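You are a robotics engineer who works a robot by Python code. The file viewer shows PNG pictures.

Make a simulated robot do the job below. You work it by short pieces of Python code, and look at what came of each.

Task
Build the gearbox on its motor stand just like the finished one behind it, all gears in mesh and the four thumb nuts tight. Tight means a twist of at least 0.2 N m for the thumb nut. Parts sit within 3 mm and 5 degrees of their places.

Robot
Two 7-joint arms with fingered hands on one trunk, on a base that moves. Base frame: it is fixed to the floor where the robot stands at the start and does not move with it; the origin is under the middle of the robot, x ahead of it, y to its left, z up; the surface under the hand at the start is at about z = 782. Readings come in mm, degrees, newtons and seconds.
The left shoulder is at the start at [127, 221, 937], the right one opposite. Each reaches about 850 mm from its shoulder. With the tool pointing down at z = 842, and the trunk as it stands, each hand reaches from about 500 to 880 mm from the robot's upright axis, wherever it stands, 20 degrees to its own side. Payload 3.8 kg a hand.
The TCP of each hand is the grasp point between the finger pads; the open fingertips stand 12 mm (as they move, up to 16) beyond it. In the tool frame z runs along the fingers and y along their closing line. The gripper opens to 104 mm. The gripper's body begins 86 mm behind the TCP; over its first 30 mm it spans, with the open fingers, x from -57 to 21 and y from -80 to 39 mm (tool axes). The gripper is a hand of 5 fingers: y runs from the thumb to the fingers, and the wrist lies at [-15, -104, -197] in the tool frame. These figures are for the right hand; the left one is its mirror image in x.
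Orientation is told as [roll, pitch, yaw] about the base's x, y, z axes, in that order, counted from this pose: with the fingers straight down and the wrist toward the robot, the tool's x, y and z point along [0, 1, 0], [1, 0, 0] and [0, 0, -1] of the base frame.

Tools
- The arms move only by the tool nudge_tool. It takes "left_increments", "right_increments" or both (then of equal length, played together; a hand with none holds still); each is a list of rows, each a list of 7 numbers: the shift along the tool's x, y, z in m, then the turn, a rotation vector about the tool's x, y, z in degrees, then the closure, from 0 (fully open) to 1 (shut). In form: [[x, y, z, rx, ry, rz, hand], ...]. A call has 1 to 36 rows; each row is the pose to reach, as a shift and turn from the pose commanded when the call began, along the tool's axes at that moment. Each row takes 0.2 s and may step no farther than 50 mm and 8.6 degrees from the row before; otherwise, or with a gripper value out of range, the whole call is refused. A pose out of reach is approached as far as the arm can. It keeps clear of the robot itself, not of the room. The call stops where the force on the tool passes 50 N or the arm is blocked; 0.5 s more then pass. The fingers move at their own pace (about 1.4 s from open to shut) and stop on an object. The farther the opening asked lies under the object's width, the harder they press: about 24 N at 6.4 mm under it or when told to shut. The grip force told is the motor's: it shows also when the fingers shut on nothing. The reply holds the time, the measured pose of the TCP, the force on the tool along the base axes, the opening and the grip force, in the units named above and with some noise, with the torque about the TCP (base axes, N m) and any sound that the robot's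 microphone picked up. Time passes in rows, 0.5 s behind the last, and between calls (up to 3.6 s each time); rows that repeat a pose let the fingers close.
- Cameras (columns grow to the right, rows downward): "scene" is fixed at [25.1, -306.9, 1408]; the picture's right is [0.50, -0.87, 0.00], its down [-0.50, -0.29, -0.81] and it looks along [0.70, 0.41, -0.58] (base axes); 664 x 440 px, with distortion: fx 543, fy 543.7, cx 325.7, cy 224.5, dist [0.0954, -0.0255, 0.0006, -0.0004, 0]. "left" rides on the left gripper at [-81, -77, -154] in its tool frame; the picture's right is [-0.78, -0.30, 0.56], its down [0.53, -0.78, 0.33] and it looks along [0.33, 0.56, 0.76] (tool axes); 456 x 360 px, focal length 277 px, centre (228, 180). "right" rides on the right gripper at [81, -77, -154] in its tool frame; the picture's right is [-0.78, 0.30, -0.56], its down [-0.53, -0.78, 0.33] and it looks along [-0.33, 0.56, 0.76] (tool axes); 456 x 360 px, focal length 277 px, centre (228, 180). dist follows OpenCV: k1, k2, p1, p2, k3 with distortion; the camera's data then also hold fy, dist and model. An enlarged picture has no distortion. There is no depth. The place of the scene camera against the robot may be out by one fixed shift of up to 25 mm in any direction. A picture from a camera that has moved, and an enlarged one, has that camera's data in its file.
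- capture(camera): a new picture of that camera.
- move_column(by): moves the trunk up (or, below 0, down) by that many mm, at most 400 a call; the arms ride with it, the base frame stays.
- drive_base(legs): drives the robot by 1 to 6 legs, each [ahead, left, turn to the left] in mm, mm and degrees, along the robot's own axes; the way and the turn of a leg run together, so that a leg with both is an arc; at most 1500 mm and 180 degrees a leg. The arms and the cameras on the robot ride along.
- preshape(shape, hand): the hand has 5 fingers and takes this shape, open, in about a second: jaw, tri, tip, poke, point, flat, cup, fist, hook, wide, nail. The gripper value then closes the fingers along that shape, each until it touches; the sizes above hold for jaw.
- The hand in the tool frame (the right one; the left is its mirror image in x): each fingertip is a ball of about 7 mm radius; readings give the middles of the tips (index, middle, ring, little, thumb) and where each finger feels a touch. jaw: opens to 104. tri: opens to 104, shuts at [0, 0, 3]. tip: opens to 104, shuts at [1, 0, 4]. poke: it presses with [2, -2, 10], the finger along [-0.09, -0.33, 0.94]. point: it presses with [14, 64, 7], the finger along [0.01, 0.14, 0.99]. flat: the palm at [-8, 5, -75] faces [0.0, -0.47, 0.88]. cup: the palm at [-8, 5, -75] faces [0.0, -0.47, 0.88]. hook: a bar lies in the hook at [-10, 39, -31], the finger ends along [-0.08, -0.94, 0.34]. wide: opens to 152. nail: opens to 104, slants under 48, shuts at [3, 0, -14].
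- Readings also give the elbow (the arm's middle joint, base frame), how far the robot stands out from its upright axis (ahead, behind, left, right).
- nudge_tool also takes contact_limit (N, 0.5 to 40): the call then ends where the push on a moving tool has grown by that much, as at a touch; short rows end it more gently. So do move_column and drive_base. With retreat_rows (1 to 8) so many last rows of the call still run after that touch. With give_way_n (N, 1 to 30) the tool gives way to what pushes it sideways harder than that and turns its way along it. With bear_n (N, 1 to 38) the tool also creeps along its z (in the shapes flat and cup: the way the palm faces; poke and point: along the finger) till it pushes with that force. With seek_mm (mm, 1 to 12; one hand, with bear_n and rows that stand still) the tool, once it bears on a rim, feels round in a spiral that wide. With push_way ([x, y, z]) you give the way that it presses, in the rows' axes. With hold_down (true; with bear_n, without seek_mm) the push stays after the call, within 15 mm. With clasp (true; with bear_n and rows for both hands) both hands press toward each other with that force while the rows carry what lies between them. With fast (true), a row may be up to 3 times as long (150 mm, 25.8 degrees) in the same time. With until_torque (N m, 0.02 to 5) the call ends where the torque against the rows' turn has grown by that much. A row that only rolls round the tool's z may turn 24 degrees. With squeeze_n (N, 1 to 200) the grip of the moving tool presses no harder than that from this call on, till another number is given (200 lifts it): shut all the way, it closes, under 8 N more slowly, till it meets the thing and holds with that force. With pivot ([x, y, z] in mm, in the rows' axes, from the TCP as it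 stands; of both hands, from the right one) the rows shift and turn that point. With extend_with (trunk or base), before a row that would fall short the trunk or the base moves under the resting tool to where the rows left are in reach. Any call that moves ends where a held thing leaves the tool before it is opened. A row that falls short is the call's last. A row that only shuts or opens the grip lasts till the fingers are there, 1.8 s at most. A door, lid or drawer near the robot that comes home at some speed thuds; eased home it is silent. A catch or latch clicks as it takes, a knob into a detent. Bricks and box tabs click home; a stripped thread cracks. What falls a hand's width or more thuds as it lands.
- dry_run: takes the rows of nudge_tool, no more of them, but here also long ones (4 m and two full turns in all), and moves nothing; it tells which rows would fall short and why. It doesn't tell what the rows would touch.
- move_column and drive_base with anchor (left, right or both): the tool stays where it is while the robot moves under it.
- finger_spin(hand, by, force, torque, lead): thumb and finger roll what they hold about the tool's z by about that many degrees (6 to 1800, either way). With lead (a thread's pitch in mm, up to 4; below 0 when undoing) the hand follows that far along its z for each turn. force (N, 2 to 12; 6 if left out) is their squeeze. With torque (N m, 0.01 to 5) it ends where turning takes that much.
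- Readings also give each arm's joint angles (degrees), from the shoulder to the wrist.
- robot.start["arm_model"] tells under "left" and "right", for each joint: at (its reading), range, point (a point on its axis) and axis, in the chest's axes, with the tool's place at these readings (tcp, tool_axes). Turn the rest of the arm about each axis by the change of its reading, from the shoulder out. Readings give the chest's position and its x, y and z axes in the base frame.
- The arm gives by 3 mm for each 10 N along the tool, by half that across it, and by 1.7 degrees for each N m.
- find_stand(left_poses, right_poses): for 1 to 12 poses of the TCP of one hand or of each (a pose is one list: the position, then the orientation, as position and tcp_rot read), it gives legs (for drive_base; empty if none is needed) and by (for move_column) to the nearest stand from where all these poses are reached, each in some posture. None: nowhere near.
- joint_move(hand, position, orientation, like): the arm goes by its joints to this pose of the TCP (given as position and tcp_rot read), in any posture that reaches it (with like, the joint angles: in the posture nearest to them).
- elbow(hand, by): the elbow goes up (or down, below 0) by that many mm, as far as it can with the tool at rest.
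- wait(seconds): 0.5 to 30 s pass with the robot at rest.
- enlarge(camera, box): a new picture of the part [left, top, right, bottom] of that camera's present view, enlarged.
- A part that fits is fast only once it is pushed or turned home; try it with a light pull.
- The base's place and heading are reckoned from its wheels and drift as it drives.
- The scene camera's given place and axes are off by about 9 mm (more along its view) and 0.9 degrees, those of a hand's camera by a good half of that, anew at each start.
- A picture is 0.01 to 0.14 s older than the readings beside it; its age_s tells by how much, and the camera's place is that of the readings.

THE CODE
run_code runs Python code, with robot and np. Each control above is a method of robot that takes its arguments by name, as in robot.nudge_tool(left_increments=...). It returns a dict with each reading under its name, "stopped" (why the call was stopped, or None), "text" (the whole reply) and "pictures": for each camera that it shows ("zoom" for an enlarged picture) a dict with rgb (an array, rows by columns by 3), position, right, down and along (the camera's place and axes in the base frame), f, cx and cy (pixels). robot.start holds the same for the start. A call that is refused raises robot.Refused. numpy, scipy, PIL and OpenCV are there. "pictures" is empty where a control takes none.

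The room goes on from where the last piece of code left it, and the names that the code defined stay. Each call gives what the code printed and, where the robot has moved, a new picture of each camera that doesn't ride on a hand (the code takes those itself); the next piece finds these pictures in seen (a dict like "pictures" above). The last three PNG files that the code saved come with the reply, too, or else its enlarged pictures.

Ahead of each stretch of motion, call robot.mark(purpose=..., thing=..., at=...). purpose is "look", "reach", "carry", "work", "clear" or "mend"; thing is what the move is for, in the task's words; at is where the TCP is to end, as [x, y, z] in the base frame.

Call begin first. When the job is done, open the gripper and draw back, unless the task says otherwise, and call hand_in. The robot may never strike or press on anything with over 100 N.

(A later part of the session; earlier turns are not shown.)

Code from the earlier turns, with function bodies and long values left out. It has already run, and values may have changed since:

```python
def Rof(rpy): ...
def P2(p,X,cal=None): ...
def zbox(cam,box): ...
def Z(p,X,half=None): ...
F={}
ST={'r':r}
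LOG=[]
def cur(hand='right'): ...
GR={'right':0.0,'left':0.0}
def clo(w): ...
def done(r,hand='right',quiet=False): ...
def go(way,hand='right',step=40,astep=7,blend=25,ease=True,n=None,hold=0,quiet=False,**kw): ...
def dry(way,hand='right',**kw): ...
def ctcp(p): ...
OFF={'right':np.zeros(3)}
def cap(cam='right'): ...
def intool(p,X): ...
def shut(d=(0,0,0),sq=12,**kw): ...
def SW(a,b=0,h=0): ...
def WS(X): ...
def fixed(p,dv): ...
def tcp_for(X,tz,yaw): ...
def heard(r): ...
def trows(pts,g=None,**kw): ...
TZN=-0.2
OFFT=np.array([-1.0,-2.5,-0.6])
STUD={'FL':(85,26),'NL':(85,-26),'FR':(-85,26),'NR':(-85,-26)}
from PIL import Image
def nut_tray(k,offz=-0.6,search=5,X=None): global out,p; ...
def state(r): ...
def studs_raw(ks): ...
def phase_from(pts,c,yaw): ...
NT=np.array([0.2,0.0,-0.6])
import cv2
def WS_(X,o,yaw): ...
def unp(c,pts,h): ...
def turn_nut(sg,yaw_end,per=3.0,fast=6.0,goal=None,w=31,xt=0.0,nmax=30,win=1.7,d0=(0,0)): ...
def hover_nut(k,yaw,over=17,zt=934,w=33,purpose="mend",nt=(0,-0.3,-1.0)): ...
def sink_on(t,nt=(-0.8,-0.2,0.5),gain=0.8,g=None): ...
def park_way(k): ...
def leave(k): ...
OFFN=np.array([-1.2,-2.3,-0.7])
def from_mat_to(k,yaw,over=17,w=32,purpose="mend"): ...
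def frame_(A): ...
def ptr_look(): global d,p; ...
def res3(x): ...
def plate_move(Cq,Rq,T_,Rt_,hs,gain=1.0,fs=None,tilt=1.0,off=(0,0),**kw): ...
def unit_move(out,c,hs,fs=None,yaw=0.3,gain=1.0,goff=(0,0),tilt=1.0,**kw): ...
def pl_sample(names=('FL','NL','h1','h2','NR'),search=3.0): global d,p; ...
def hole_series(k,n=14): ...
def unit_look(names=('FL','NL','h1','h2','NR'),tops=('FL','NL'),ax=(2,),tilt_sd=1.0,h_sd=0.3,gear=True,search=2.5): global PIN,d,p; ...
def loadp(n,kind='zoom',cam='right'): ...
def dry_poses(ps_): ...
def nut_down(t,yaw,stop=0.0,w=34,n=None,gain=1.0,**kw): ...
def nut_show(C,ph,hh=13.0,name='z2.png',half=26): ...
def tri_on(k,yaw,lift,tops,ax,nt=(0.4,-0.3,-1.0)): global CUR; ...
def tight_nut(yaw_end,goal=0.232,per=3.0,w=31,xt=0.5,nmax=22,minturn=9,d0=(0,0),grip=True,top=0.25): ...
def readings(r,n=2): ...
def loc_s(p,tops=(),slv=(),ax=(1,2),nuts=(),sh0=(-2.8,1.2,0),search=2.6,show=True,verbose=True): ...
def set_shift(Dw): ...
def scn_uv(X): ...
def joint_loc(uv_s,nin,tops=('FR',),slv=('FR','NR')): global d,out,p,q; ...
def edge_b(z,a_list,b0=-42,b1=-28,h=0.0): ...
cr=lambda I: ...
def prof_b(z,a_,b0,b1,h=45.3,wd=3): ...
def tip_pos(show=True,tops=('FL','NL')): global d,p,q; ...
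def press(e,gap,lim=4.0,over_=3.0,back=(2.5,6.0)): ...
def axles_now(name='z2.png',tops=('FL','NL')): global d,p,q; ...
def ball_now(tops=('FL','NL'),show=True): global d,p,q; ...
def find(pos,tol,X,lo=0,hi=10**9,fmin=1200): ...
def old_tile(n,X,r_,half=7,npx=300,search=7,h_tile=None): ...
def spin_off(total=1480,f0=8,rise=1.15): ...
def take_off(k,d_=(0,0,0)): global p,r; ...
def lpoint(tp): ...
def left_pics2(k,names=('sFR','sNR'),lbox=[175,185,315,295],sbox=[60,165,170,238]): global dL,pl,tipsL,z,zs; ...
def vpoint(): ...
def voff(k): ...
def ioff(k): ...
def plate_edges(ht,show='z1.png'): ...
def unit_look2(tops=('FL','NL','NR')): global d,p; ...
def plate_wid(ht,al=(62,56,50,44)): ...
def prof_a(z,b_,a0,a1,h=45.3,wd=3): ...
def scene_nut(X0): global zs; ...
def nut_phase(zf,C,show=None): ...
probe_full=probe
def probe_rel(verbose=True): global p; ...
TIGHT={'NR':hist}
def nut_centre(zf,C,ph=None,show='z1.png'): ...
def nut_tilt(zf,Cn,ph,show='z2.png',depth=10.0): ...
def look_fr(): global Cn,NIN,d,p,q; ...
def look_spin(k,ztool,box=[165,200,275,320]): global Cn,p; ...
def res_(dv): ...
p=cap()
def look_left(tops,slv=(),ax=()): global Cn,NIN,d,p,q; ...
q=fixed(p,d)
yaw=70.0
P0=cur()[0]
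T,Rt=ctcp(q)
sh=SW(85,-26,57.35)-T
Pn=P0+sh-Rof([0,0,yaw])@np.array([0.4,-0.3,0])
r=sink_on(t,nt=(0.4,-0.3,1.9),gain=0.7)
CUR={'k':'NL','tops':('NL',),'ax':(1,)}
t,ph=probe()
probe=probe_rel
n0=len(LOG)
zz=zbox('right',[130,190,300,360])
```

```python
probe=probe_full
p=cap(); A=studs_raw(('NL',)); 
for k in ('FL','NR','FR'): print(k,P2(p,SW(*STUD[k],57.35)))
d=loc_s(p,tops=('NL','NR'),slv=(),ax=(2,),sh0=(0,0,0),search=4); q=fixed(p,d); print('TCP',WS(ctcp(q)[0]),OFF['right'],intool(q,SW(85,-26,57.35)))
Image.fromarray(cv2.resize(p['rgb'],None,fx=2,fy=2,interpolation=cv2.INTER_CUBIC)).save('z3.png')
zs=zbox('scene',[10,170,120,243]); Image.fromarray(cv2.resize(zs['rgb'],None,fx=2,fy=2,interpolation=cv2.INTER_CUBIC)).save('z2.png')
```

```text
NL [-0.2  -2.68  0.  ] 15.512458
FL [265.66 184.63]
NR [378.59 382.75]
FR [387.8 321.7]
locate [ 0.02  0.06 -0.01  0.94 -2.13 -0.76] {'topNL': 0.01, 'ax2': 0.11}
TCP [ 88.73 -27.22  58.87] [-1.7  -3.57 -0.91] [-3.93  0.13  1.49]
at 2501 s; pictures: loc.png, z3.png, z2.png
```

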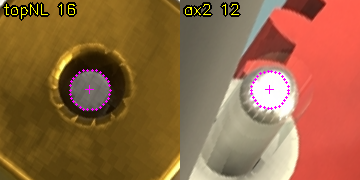

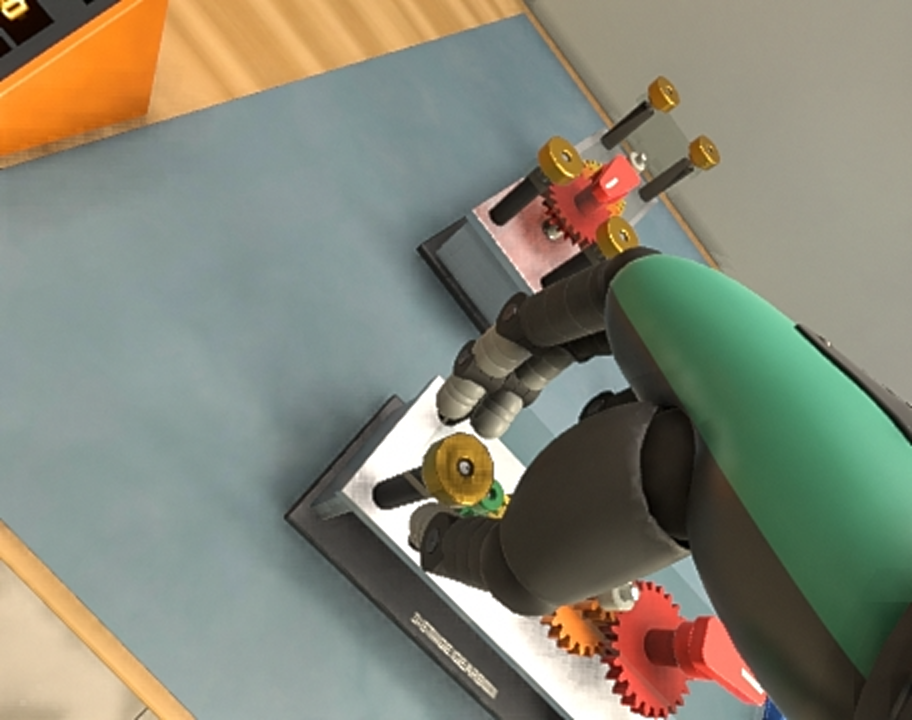

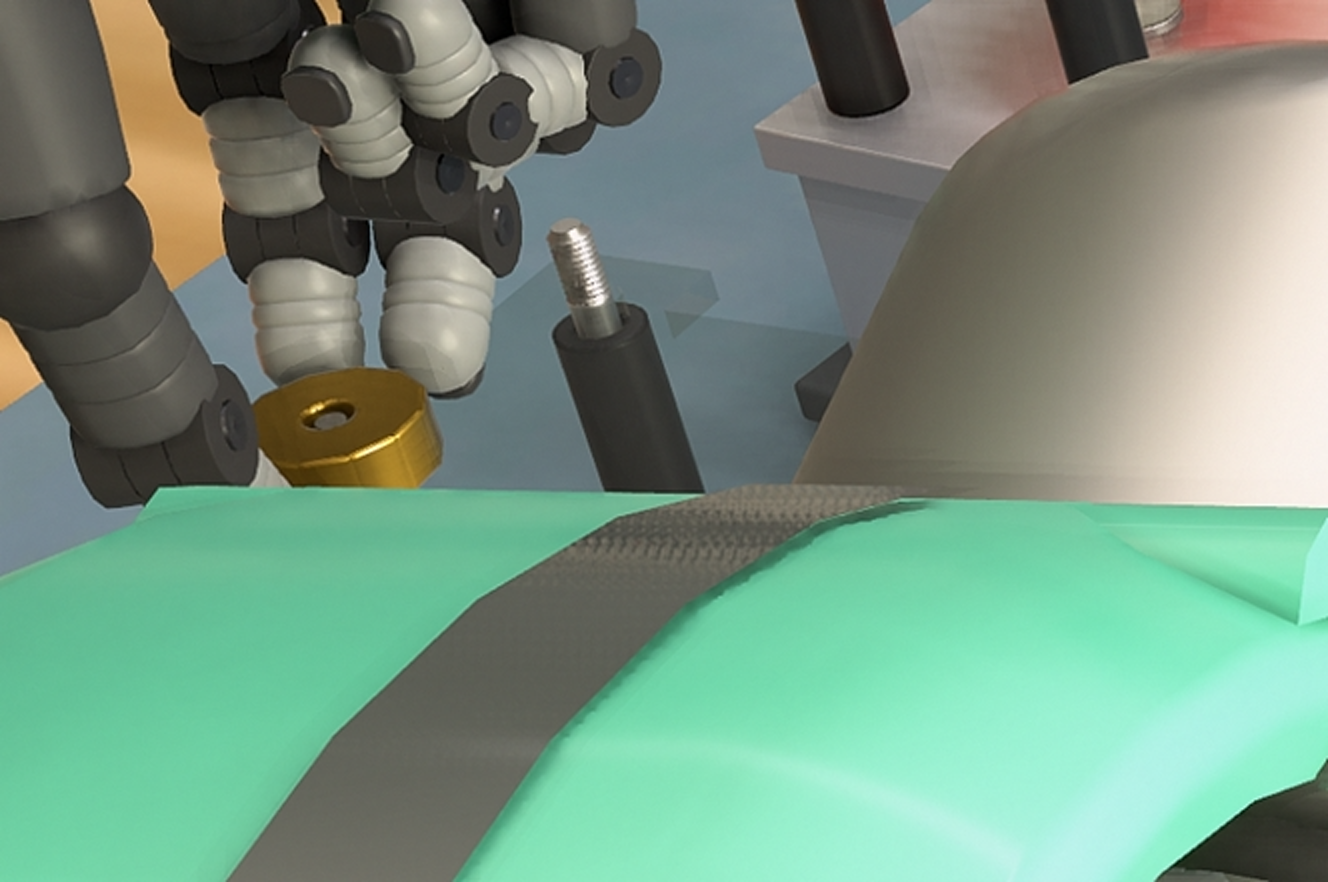

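```python
import inspect
t,ph=probe_full()
from PIL import Image
Image.fromarray(p['rgb']).resize((912,720),Image.LANCZOS).save('r0.png')
print(ST['r']['text'])
```

```text
stud in tool [-3.45 -0.31  0.64] s 15 ph 20.55 (0.78) OFF [-2.31 -3.42 -0.05]
clock: 2500.8
left_position: [224.1, 656.3, 1040.0]
left_tcp_rot: [-0.1, 0.2, 26.7]
left_force: [0.7, 0.0, 0.1]
left_mean force: [-0.13, -0.18, 0.0]
left_moment: [0.03, 0.02, -0.01]
left_gripper_width: 59.9
left_gripper_force: 0.0
left_shape: tip
left_fingertips: [[-0.1, 36.8, 4.1], [8.6, -4.1, -47.9], [24.6, -6.8, -55.1], [36.4, -8.8, -62.3], [0.2, -38.5, 2.9]]
left_joint angles: [88.5, 99.4, -49.7, 126.7, 90.9, -77.8, 29.1]
left_elbow: [-181.2, 613.9, 1118.3]
right_position: [435.8, 477.2, 903.6]
right_tcp_rot: [0.5, -0.4, 31.8]
right_force: [0.6, 0.0, 0.2]
right_mean force: [-0.47, 0.83, 0.56]
right_moment: [0.01, -0.01, -0.02]
right_gripper_width: 30.2
right_gripper_force: 0.2
right_shape: tri
right_fingertips: [[8.0, 22.3, 3.4], [-8.4, 22.8, 3.8], [-25.5, -6.7, -57.1], [-36.6, -6.6, -65.5], [0.5, -23.5, 3.3]]
right_joint angles: [123.4, 6.4, -110.2, 93.7, 71.6, -67.1, 90.5]
right_elbow: [424.4, 98.0, 1192.6]
right joints allow a turn about the tool's z of: [80.0, -140.0]
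trunk travel left (down, up): [-175.0, 281.0]
robot x, y, heading: [16.9, 137.6, 27.9]
stands out: [592.0, 385.0, 582.0, 335.0]
chest position: [40.6, 152.5, 1099.2]
chest axes: [[0.8665, 0.4549, -0.2057], [-0.4648, 0.8854, -0.0001], [0.1821, 0.0957, 0.9786]]
at 2501 s; pictures: z1.png, r0.png
```

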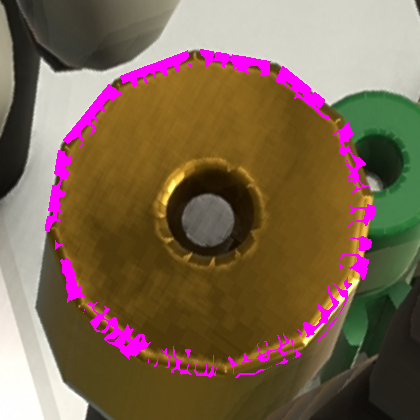

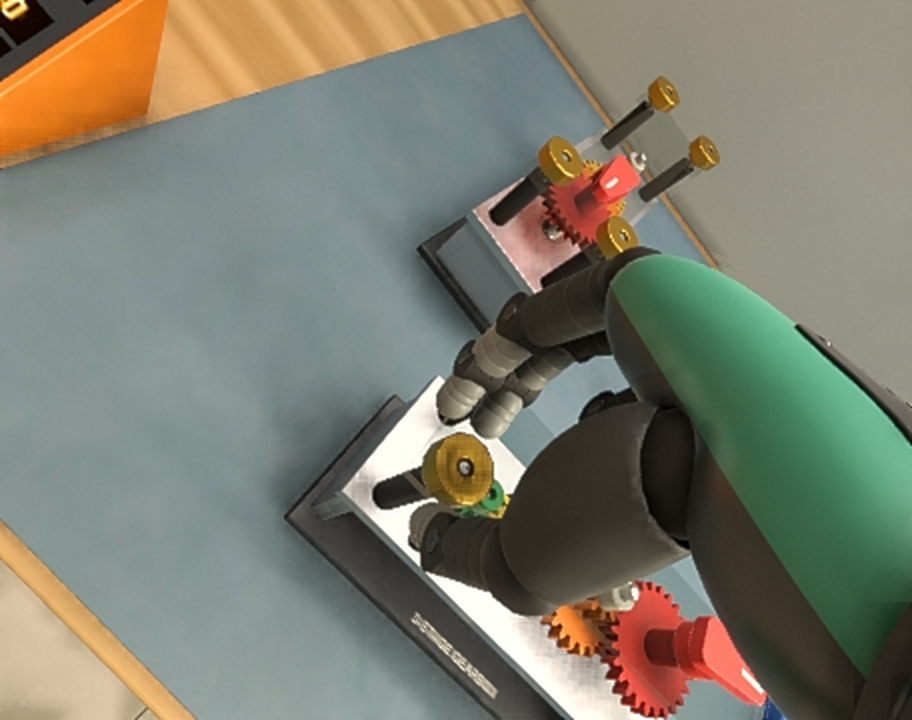

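```python
P0,Rt=cur()
X=P0+Rt@np.array([-3.8,-0.1,0]); yaw=58
T=X-Rof([0,0,yaw])@np.array([0.4,-0.3,0]); T[2]=904.6
robot.mark(purpose="reach",thing="near-left thumb nut, new grip",at=[float(x) for x in T])
mid=P0+(T-P0)*0.8; mid[2]=905.0
r=go([(mid,42,clo(32)),(T,yaw,clo(32))],n=5,blend=2,contact_limit=3); heard(r)
t,ph=probe_full(); print(WS(ctcp(fixed(p,d))[0]))
Image.fromarray(p['rgb']).resize((912,720),Image.LANCZOS).save('r0.png')
```

```text
t 2502.3 P [440.9, 470.7, 903.5] rot [-0.2, 0.1, 57.8] F [-0.6, -0.3, -0.6] M [-0.01, 0.02, -0.01] w 31.4 g 0.0 stop None ["right joints allow a turn about the tool's z of: [110.0, -110.0]"] {"right joints allow a turn about the tool's z of": [110.0, -110.0]}
[]
   stud in tool [3.74 1.94 2.48] s 15 ph 20.18 (0.77) OFF [-1.01 -3.21 -1.99]
[ 80.91 -24.91  59.85]
at 2502 s; pictures: scene, z1.png, r0.png
```

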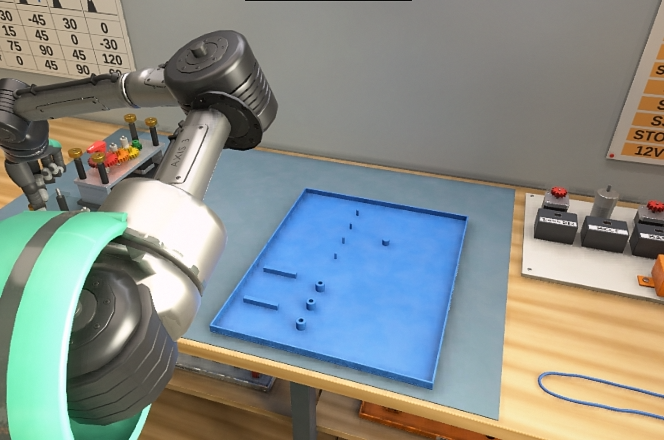

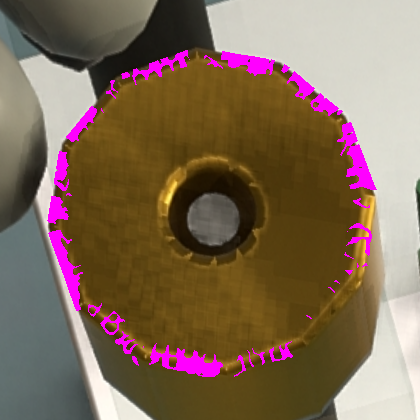

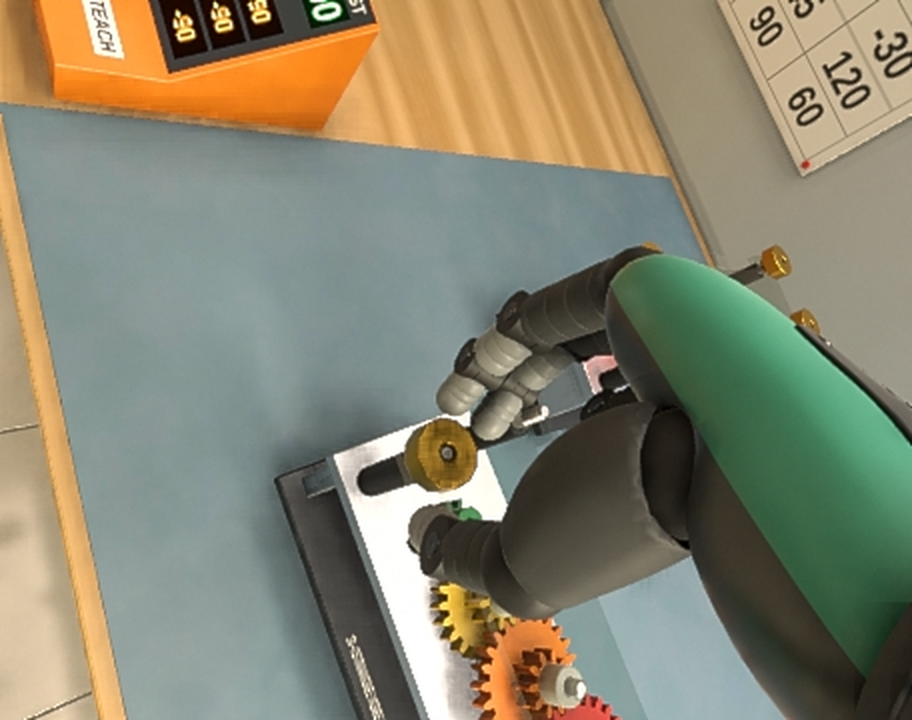

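```python
r=sink_on(t,nt=(0.4,-0.3,2.0),gain=0.85); heard(r)
t,ph=probe_full(); print(WS(ctcp(fixed(p,d))[0]))
Image.fromarray(p['rgb']).resize((912,720),Image.LANCZOS).save('r0.png')
```

```text
t 2503.5 P [440.3, 474.7, 903.2] rot [-0.2, 0.2, 57.8] F [-0.2, 0.3, -0.7] M [0.0, -0.03, 0.0] w 31.4 g 0.1 stop None ["right joints allow a turn about the tool's z of: [110.0, -110.0]"] {"right joints allow a turn about the tool's z of": [110.0, -110.0]}
[]
   stud in tool [ 1.8  -0.45  2.21] s 13 ph 20.29 (0.78) OFF [-1.17 -2.27 -2.01]
[ 83.97 -24.47  59.57]
at 2504 s; pictures: scene, z1.png, r0.png
```

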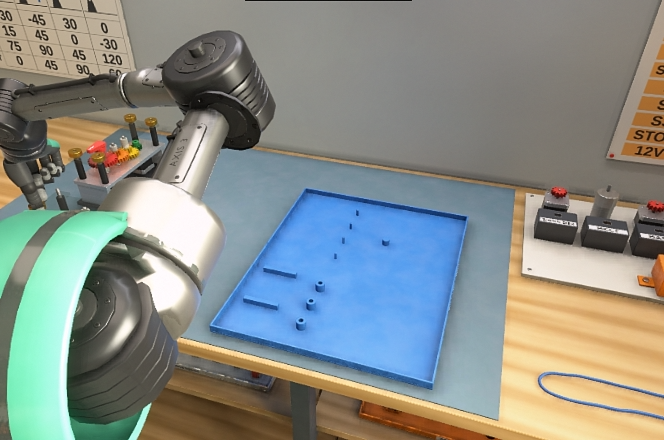

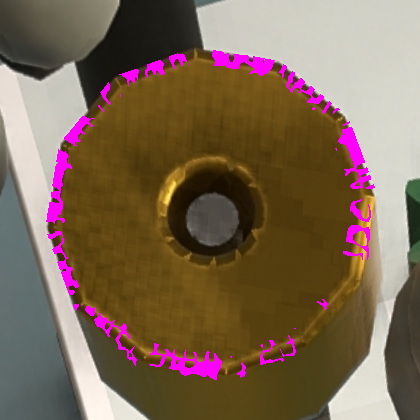

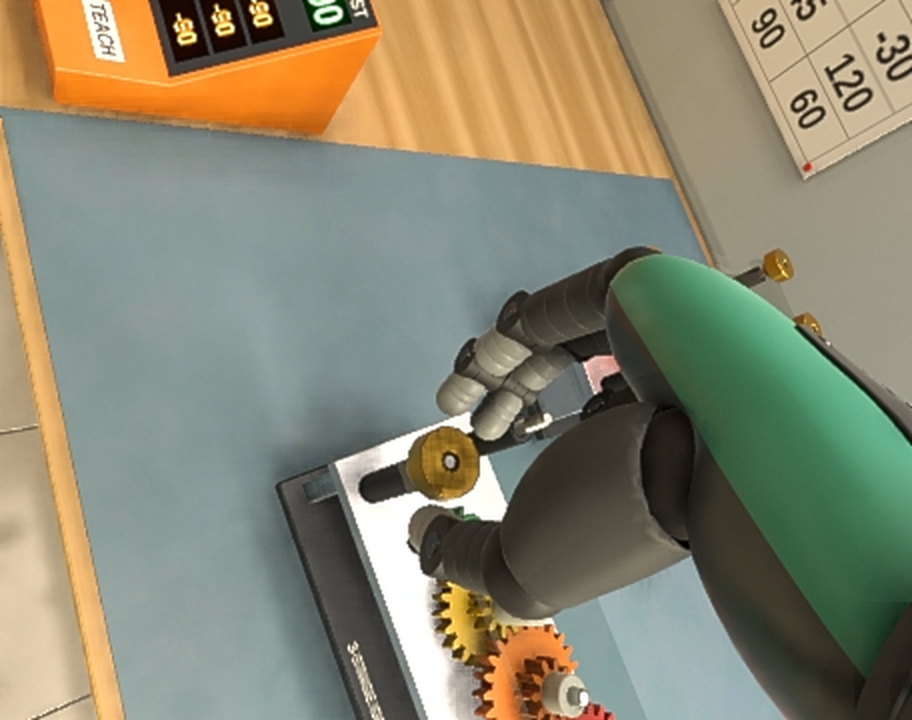

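```python
src=inspect.getsource(tight_nut).replace("bad=min(","bad=(max(h[0] for h in hist)>0.19 and M<0.12) or min(")
import linecache
def defsrc(s,name='<mine>'):
    fn='<cell_%d>'%len(linecache.cache); linecache.cache[fn]=(len(s),None,s.splitlines(True),fn); exec(compile(s,fn,'exec'),globals())
defsrc(src)
r=trows([(0.6,-0.1,0.3,clo(30)),(1.2,-0.1,0.6,clo(28))],contact_limit=3); heard(r)
t,ph=probe_full(); print(WS(ctcp(fixed(p,d))[0]))
```

```text
t 2504.4 P [440.0, 474.3, 903.0] rot [-0.1, 0.2, 57.8] F [0.3, 0.8, -0.4] M [0.0, 0.02, -0.04] w 27.8 g 0.1 stop None ["right joints allow a turn about the tool's z of: [100.0, -110.0]"] {"right joints allow a turn about the tool's z of": [100.0, -110.0]}
[]
   stud in tool [-0.18  0.25  2.95] s 13 ph 20.38 (0.78) OFF [ 0.54 -3.16 -2.94]
[ 85.   -26.27  60.3 ]
at 2504 s; pictures: scene, z1.png
```

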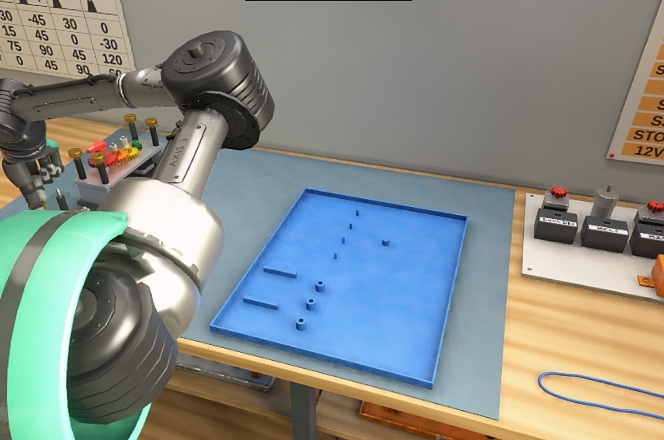

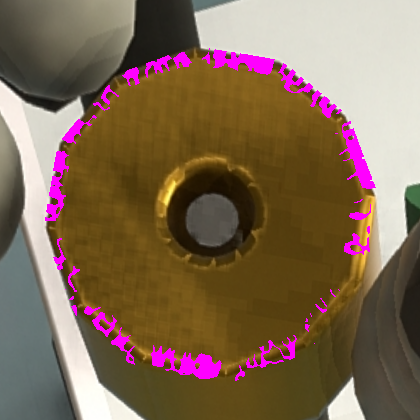

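```python
CUR['t']=np.array([0.57,-0.46,1.5]); probe=probe_rel; t,ph=probe()
robot.mark(purpose="work",thing="tighten near-left thumb nut",at=[float(x) for x in cur()[0]])
n0=len(LOG)
h=tight_nut(22,goal=0.25,minturn=7,top=0.29); TIGHT['NL2']=h
print([l for x in LOG[n0:] for l in x['text'].split('\n') if 'heard' in l])
```

```text
stud in tool [ 0.59 -0.53  1.5 ] s 13 ph 20.30 (0.76)
   yaw 57.8 Mz -0.02 F_tool [-1.62  1.37 -0.1 ] g 19.0 tips [[8.5, 12.8, 4.2], [-8.4, 12.2, 4.8], [0.5, -17.3, 3.1]] touch [[7.7, 8.7, 3.9], [-6.3, 8.2, 4.0], None, None, [0.6, -12.3, 3.2]]
   stud in tool [ 1.16 -0.84  1.5 ] s 14 ph 20.35 (0.78)
   yaw 53.0 Mz 0.06 F_tool [-0.34  0.38 -0.6 ] g 19.2 tips [[8.9, 11.7, 3.9], [-8.6, 11.8, 3.1], [-2.1, -18.2, 1.4]] touch [[8.0, 7.7, 3.9], [-6.7, 8.5, 3.6], None, None, [-0.3, -13.1, 2.2]]
   stud in tool [ 0.55 -0.98  1.5 ] s 16 ph 20.33 (0.76)
   Mz [0.06] -> (0.06, 0.0, -0.3)
   yaw 48.8 Mz 0.14 F_tool [ 2.08 -0.36 -0.21] g 23.7 tips [[8.9, 11.7, 3.9], [-7.5, 12.6, 4.3], [-2.1, -18.2, 1.4]] touch [[6.6, 8.8, 4.2], [-7.2, 8.4, 3.8], None, None, [-0.3, -12.8, 2.3]]
   stud in tool [ 0.92 -1.16  1.5 ] s 15 ph 19.61 (0.76)
   Mz [0.14] -> (0.142, 0.7, 2.1)
   yaw 45.9 Mz 0.20 F_tool [ 2.89  0.26 -0.52] g 24.0 tips [[8.9, 11.7, 3.9], [-7.5, 12.6, 4.3], [-2.1, -18.2, 1.4]] touch [[6.7, 8.8, 4.0], [-6.7, 8.2, 3.8], None, None, [0.2, -13.7, 2.2]]
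   stud in tool [ 1.27 -1.22  1.5 ] s 15 ph 16.16 (0.78)
   Mz [0.2  0.27 0.26] -> (0.247, 4.2, 2.4)
   yaw 43.1 Mz 0.25 F_tool [ 0.71 -2.08  0.01] g 23.7 tips [[6.5, 12.7, 3.7], [-7.5, 12.6, 4.3], [-1.0, -18.4, 1.7]] touch [[5.6, 8.9, 3.9], [-5.6, 7.8, 4.0], None, None, [0.8, -13.7, 1.8]]
   stud in tool [ 1.21 -1.36  1.5 ] s 15 ph 13.66 (0.77)
   Mz [0.25 0.27 0.26] -> (0.258, 6.7, 0.4)
   yaw 40.1 Mz 0.28 F_tool [-1.53 -1.29  0.31] g 24.0 tips [[6.5, 12.7, 3.7], [-10.4, 12.1, 3.9], [-1.0, -18.4, 1.7]] touch [[6.0, 8.8, 4.4], [-8.3, 8.2, 4.8], None, None, [1.4, -14.0, 2.5]]
   stud in tool [ 4.62 -1.76  1.46] s 6 ph 10.89 (0.79)
   Mz [ 0.28 -0.03  0.17] -> (0.12, 9.5, -4.7)
END 0.12  bad
t 2517.1 P [442.3, 471.4, 901.1] rot [-0.4, 0.5, 39.3] F [0.3, 0.2, 0.1] M [0.03, -0.01, 0.02] w 31.5 g 0.0 stop None ["right joints allow a turn about the tool's z of: [90.0, -130.0]"] {'right_mean force': [0.24, -0.4, 0.29], "right joints allow a turn about the tool's z of": [90.0, -130.0]}
['right_mean force: [0.24, -0.4, 0.29]']
   stud in tool [ 3.68 -0.65  1.49] s 14 ph 12.14 (0.78)
after opening turned 8.212419140944746
[(0.06, 0.0, -0.3), (0.142, 0.7, 2.1), (0.247, 4.2, 2.4), (0.258, 6.7, 0.4), (0.12, 9.5, -4.7)] final ph 12.138336318467763
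[]
at 2517 s; pictures: scene, z1.png
```

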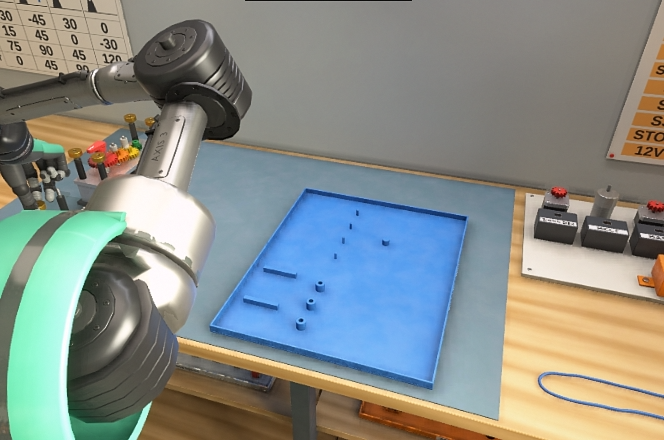

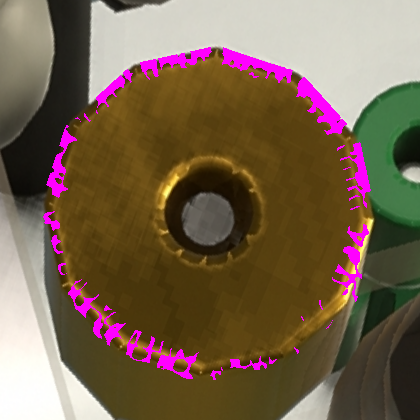

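```python
for l in LOG[n0:]:
    print(l.get('clock'),l['right_position'],l['right_tcp_rot'],l['right_gripper_width'],l['right_moment'],l['right_force'],[list(l['right_fingertips'][i]) for i in (0,1,4)],l.get('right_touch'))
p=cap(); Image.fromarray(p['rgb']).resize((912,720),Image.LANCZOS).save('r0.png')
d=loc_s(p,tops=('NL',),slv=(),ax=(1,),sh0=(0,0,0),search=4,show=False); q=fixed(p,d); print('TCP',WS(ctcp(q)[0]))
print(F['mFL'])
```

```text
2506.1 [439.7, 475.0, 902.0] [-0.1, 0.2, 57.8] 14.1 [0.03, -0.03, -0.02] [2.1, 0.3, 0.1] [[8.5, 12.8, 4.2], [-8.4, 12.2, 4.8], [0.5, -17.3, 3.1]] [[7.7, 8.7, 3.9], [-6.3, 8.2, 4.0], None, None, [0.6, -12.3, 3.2]]
2507.2 [439.4, 475.4, 901.7] [0.0, 0.2, 53.0] 12.8 [0.02, 0.01, 0.06] [0.5, 0.1, 0.6] [[8.9, 11.7, 3.9], [-8.6, 11.8, 3.1], [-2.1, -18.2, 1.4]] [[8.0, 7.7, 3.9], [-6.7, 8.5, 3.6], None, None, [-0.3, -13.1, 2.2]]
2508.7 [439.7, 475.1, 902.1] [-0.4, 0.4, 48.8] 12.2 [0.06, 0.01, 0.14] [-1.8, 1.1, 0.2] [[8.9, 11.7, 3.9], [-7.5, 12.6, 4.3], [-2.1, -18.2, 1.4]] [[6.6, 8.8, 4.2], [-7.2, 8.4, 3.8], None, None, [-0.3, -12.8, 2.3]]
2509.4 [439.7, 474.9, 902.1] [-0.4, 0.1, 45.9] 12.3 [0.08, -0.02, 0.2] [-1.9, 2.2, 0.5] [[8.9, 11.7, 3.9], [-7.5, 12.6, 4.3], [-2.1, -18.2, 1.4]] [[6.7, 8.8, 4.0], [-6.7, 8.2, 3.8], None, None, [0.2, -13.7, 2.2]]
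2509.9 [439.8, 475.0, 902.1] [-0.4, 0.1, 45.9] 12.7 [0.06, 0.02, 0.27] [-1.7, 1.8, 0.1] [[6.5, 12.7, 3.7], [-7.5, 12.6, 4.3], [-2.1, -18.2, 1.4]] [[5.4, 9.1, 4.0], [-6.9, 8.8, 3.9], None, None, [-0.6, -13.4, 1.9]]
2510.4 [439.9, 474.8, 902.1] [-0.4, 0.1, 45.9] 12.6 [0.02, -0.01, 0.26] [-1.2, 1.6, -0.2] [[6.5, 12.7, 3.7], [-7.5, 12.6, 4.3], [-1.0, -18.4, 1.7]] [[6.2, 9.1, 4.0], [-5.6, 7.7, 4.5], None, None, [0.9, -14.1, 1.7]]
2511.1 [440.0, 474.8, 902.2] [-0.2, 0.3, 43.1] 12.7 [0.06, 0.02, 0.25] [-2.0, -0.9, 0.0] [[6.5, 12.7, 3.7], [-7.5, 12.6, 4.3], [-1.0, -18.4, 1.7]] [[5.6, 8.9, 3.9], [-5.6, 7.8, 4.0], None, None, [0.8, -13.7, 1.8]]
2511.6 [440.0, 474.9, 902.2] [-0.2, 0.3, 43.1] 12.7 [0.0, 0.04, 0.27] [-0.7, -0.7, -0.4] [[6.5, 12.7, 3.7], [-7.5, 12.6, 4.3], [-1.0, -18.4, 1.7]] [[5.6, 9.0, 4.4], [-5.4, 7.4, 3.6], None, None, [0.8, -14.0, 2.2]]
2512.1 [440.0, 474.9, 902.2] [-0.2, 0.3, 43.1] 12.7 [0.03, 0.0, 0.26] [-1.8, -1.1, 0.1] [[6.5, 12.7, 3.7], [-7.5, 12.6, 4.3], [-1.0, -18.4, 1.7]] [[5.7, 8.6, 3.8], [-6.1, 8.0, 3.9], None, None, [1.9, -13.6, 2.0]]
2512.7 [439.7, 474.8, 902.2] [-0.1, 0.2, 40.1] 12.8 [-0.02, 0.01, 0.28] [0.0, -2.0, -0.3] [[6.5, 12.7, 3.7], [-10.4, 12.1, 3.9], [-1.0, -18.4, 1.7]] [[6.0, 8.8, 4.4], [-8.3, 8.2, 4.8], None, None, [1.4, -14.0, 2.5]]
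2513.2 [442.2, 470.8, 902.4] [-0.3, 0.2, 39.5] 10.6 [0.01, 0.02, -0.03] [1.7, -7.3, 0.0] [[17.5, 10.3, 2.4], [-10.1, 4.9, 0.6], [2.3, -18.1, 2.3]] [[15.3, 7.5, 2.6], [-4.7, 1.6, 1.5], None, None, [4.2, -12.7, 2.7]]
2513.7 [441.8, 471.0, 904.1] [-0.5, 0.0, 39.6] 10.0 [0.01, -0.06, 0.17] [1.3, -6.7, -0.1] [[8.6, 13.5, 4.6], [-10.4, 5.9, 2.2], [1.8, -16.9, 2.2]] [[6.7, 11.4, 4.8], [-6.1, 2.7, 5.3], None, None, [4.2, -12.5, 2.0]]
2517.1 [442.3, 471.4, 901.1] [-0.4, 0.5, 39.3] 31.5 [0.03, -0.01, 0.02] [0.3, 0.2, 0.1] [[9.0, 22.4, 4.2], [-8.6, 22.6, 3.9], [-0.2, -23.8, 3.6]] None
locate [ 0.04  0.    0.    0.04 -1.29  0.2 ] {'topNL': 0.01}
TCP [ 81.91 -24.07  59.13]
[675.6  420.23 796.8 ]
at 2517 s; pictures: r0.png
```

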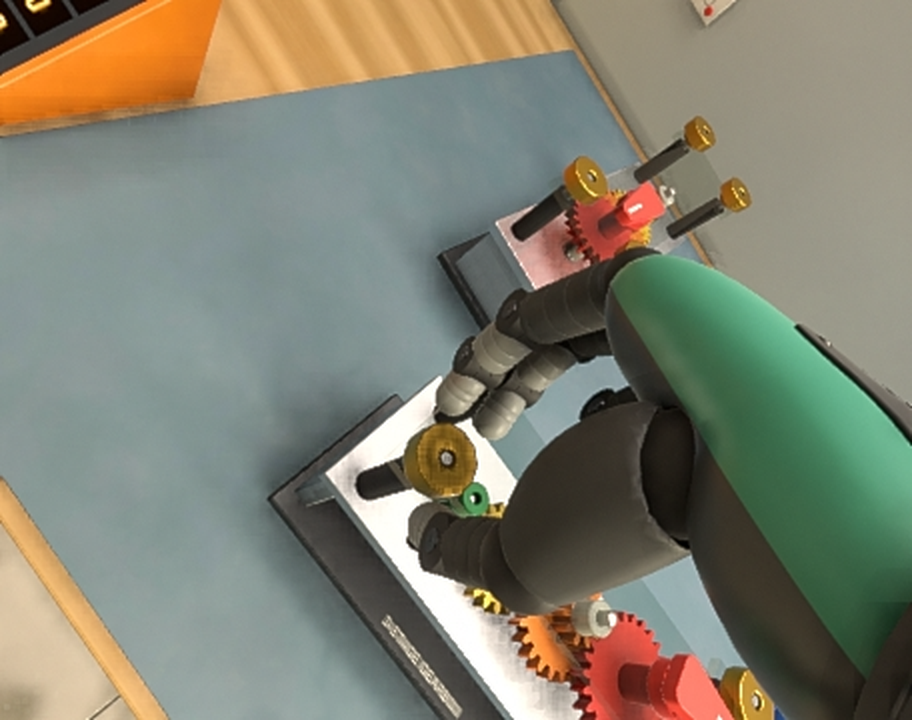

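```python
yaw=49
Tn=tcp_for(F['mFL'],TZN,yaw)+OFFT; H=Tn+[0,0,32]; P0=cur()[0]
way=[(P0+[0,0,20],None),(P0+[0,0,42],None),([600,432,942],yaw,clo(34)),([H[0]-5,H[1],880],yaw),(H,yaw)]
print(H); dry(way,step=40)
robot.mark(purpose="clear",thing="near-left thumb nut",at=[float(x) for x in P0+[0,0,42]])
```

```text
[675.38 417.86 828.  ]
every row is in reach
right fingertips at the last pose, as now bent (base frame): [[681.0, 445.0, 826.0], [695.0, 433.0, 826.0], [687.0, 400.0, 885.0], [696.0, 391.0, 892.0], [657.0, 404.0, 827.0]]
at 2517 s; pictures: scene
```

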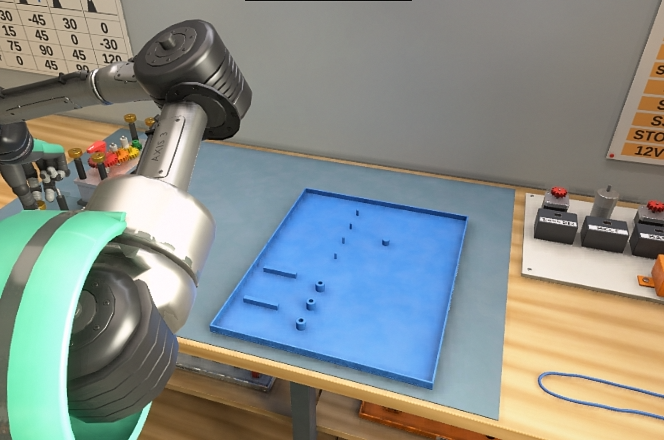

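```python
n0=len(LOG)
r=go([(P0+[0,0,14],None),(P0+[0,0,30],None)],n=3,ease=True); heard(r)
robot.mark(purpose="reach",thing="last thumb nut on the mat",at=[float(x) for x in Tn])
r=go([(P0+[8,-2,42],None),([600,432,942],yaw,clo(34)),([H[0]-5,H[1],880],yaw),(H,yaw)],step=40); heard(r)
r=done(robot.preshape(shape='tip',hand='right')); GR['right']=0.0
t=nut_tray('mFL')
Image.fromarray(p['rgb']).resize((912,720),Image.LANCZOS).save('r0.png')
```

```text
t 2518.1 P [440.5, 474.3, 933.2] rot [-0.5, 0.5, 39.4] F [-0.1, -0.3, 0.2] M [-0.01, 0.0, 0.0] w 31.5 g 0.1 stop None ["right joints allow a turn about the tool's z of: [90.0, -130.0]"] {"right joints allow a turn about the tool's z of": [90.0, -130.0]}
[]
t 2520.5 P [673.6, 419.1, 827.0] rot [0.1, -0.2, 49.0] F [-0.2, 0.0, 0.1] M [-0.01, -0.03, 0.0] w 33.0 g 0.1 stop None ["right joints allow a turn about the tool's z of: [70.0, -40.0]"] {"right joints allow a turn about the tool's z of": [70.0, -40.0]}
[]
t 2521.4 P [673.6, 419.0, 827.5] rot [0.1, -0.2, 49.0] F [-0.6, -0.1, -0.2] M [-0.02, 0.01, -0.02] w 98.3 g 0.0 stop None [] {}
raw OFF [ 0.43 -2.07 -0.5 ] nut [673.6  420.16 796.7 ] ph 19.0 s 7.6 ap 11.96 in tool [-0.9 -0.4 31.3]
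at 2521 s; pictures: scene, z1.png, r0.png
```

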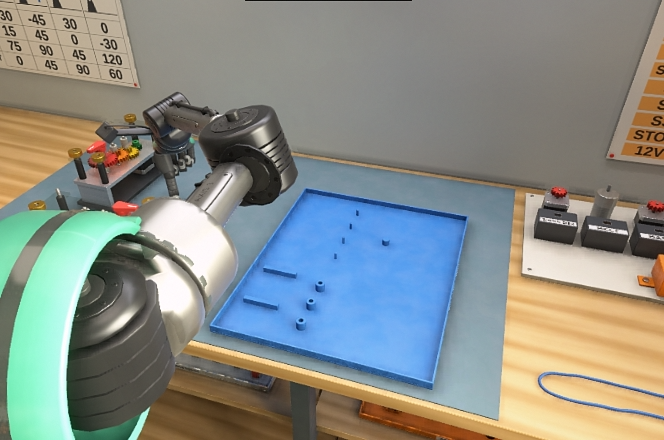

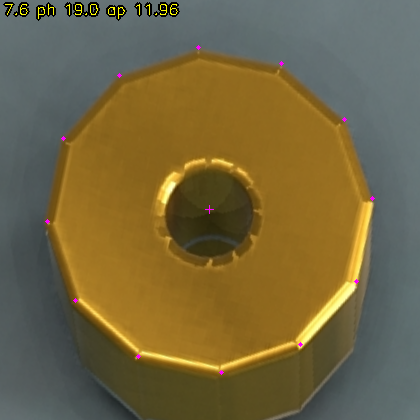

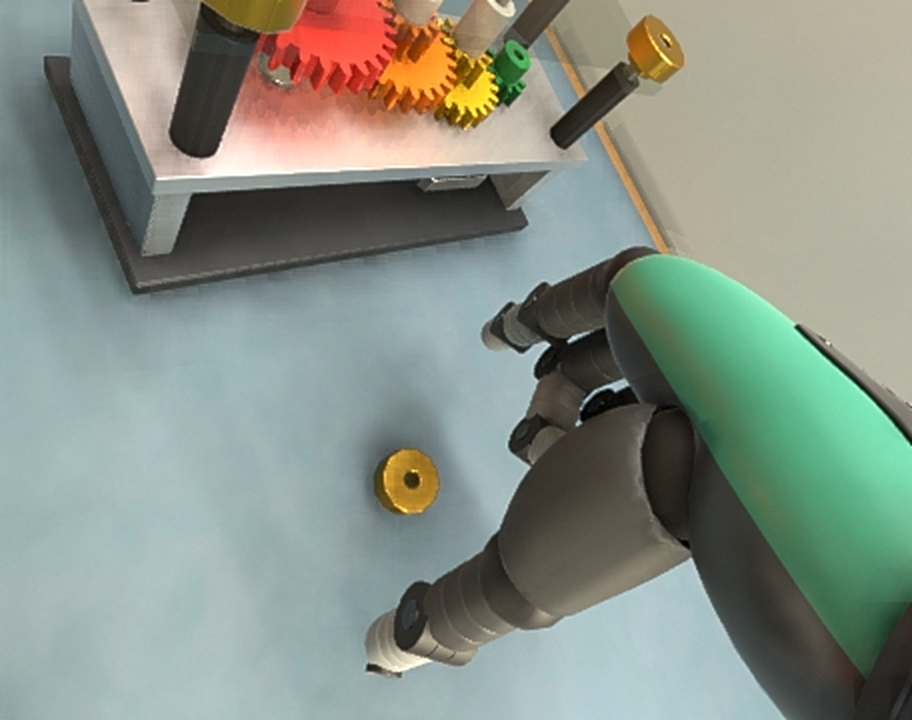

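```python
print(NT)
r=nut_down(t,49,stop=14,n=7); heard(r)
t=nut_tray('mFL')
Image.fromarray(p['rgb']).resize((912,720),Image.LANCZOS).save('r0.png')
```

```text
[ 0.2  0.  -0.6]
t 2523.3 P [675.9, 417.3, 808.7] rot [0.1, -0.2, 49.0] F [-1.0, -0.1, 0.3] M [0.0, -0.03, 0.0] w 34.9 g 0.1 stop None ["right joints allow a turn about the tool's z of: [70.0, -40.0]"] {"right joints allow a turn about the tool's z of": [70.0, -40.0]}
[]
raw OFF [ 0.45 -3.51 -1.01] nut [673.35 420.74 797.21] ph 19.0 s 7.4 ap 11.88 in tool [ 1.53 -1.42 12.5 ]
at 2523 s; pictures: scene, z1.png, r0.png
```

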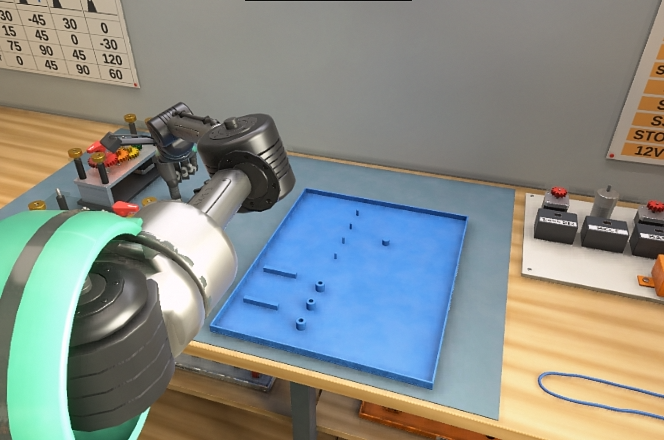

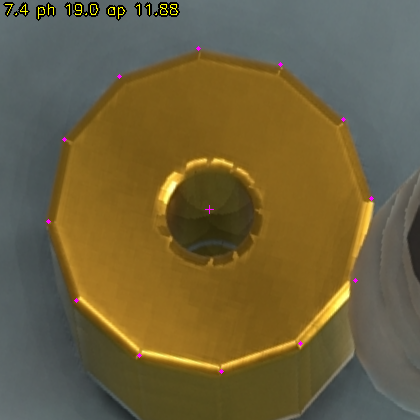

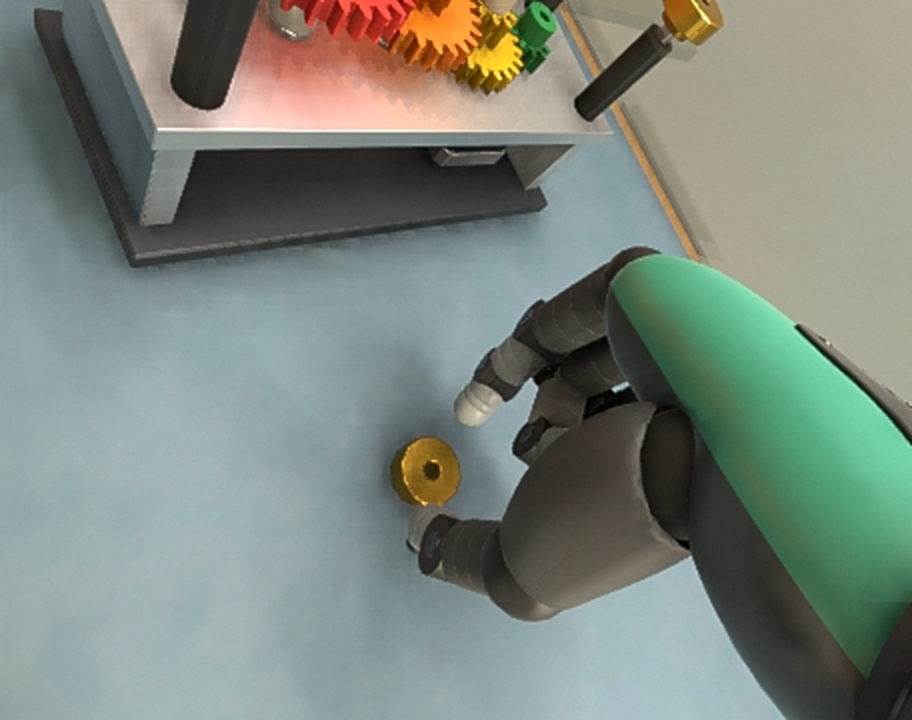

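```python
e=t-np.array([0.2,0,-0.2])
r=trows([(e[0]*0.6,e[1]*0.6,e[2]*0.15),(e[0],e[1],e[2]*0.45),(e[0],e[1],e[2]*0.8),(e[0],e[1],e[2])],contact_limit=4); heard(r)
t=nut_tray('mFL')
Image.fromarray(p['rgb']).resize((912,720),Image.LANCZOS).save('r0.png')
```

```text
t 2524.5 P [672.8, 417.2, 797.9] rot [0.1, -0.2, 49.0] F [-0.3, 0.4, 0.5] M [0.0, 0.0, 0.01] w 35.9 g 0.1 stop None ["right joints allow a turn about the tool's z of: [70.0, -40.0]"] {"right joints allow a turn about the tool's z of": [70.0, -40.0]}
[]
raw OFF [-0.75 -1.97  0.19] nut [674.85 419.31 796.01] ph 19.5 s 7.4 ap 12.04 in tool [-0.9   0.95  1.7 ]
at 2525 s; pictures: scene, z1.png, r0.png
```

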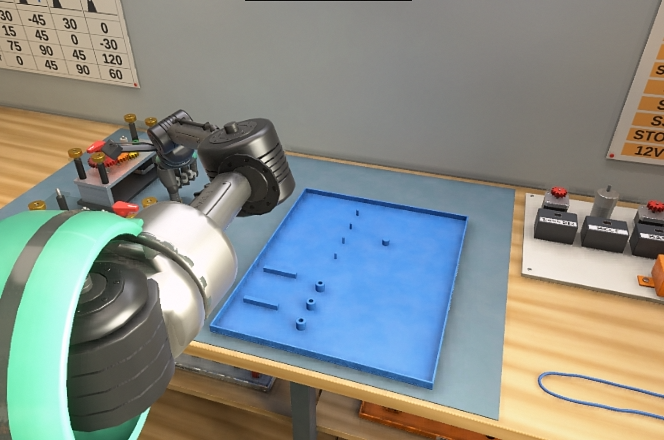

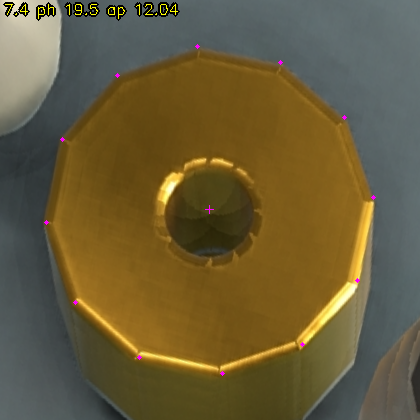

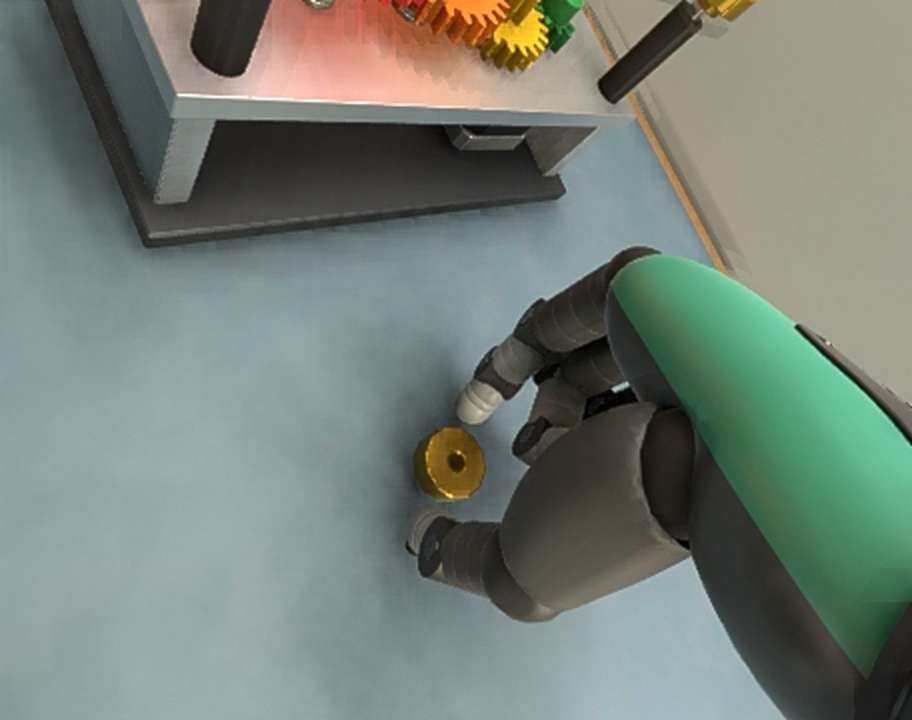

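```python
r=shut(d=(-0.6,0.4,1.5),sq=5); heard(r); state(r)
t=nut_tray('mFL')
p=cap(); T,Rt=ctcp(p); zn=Z(p,T+Rt@t); Cn=nut_centre(zn,T+Rt@t); NIN=intool(p,Cn); print('NIN',NIN)
print(OFFN)
Image.fromarray(p['rgb']).resize((912,720),Image.LANCZOS).save('r0.png')
```

```text
t 2526.0 P [673.7, 417.0, 797.2] rot [0.1, -0.2, 49.0] F [-0.1, 0.0, -1.1] M [0.0, 0.03, -0.01] w 24.3 g 5.3 stop None ["right joints allow a turn about the tool's z of: [70.0, -40.0]"] {'right_touch': [[0.8, 11.6, 2.3], None, None, None, [-0.9, -11.1, 2.9]], "right joints allow a turn about the tool's z of": [70.0, -40.0]}
[]
   yaw 49.0 Mz -0.01 F_tool [ 0.07 -0.07  1.1 ] g 5.3 tips [[0.8, 17.3, 3.2], [-9.1, -4.2, -48.0], [-0.5, -17.0, 3.3]] touch [[0.8, 11.6, 2.3], None, None, None, [-0.9, -11.1, 2.9]]
raw OFF [ 0.32 -3.69  0.77] nut [675.05 421.42 795.43] ph 20.5 s 6.7 ap 12.12 in tool [-0.8   1.64  1.  ]
NIN [-0.31  1.3   1.  ]
[-1.2 -2.3 -0.7]
at 2526 s; pictures: scene, z1.png, r0.png
```

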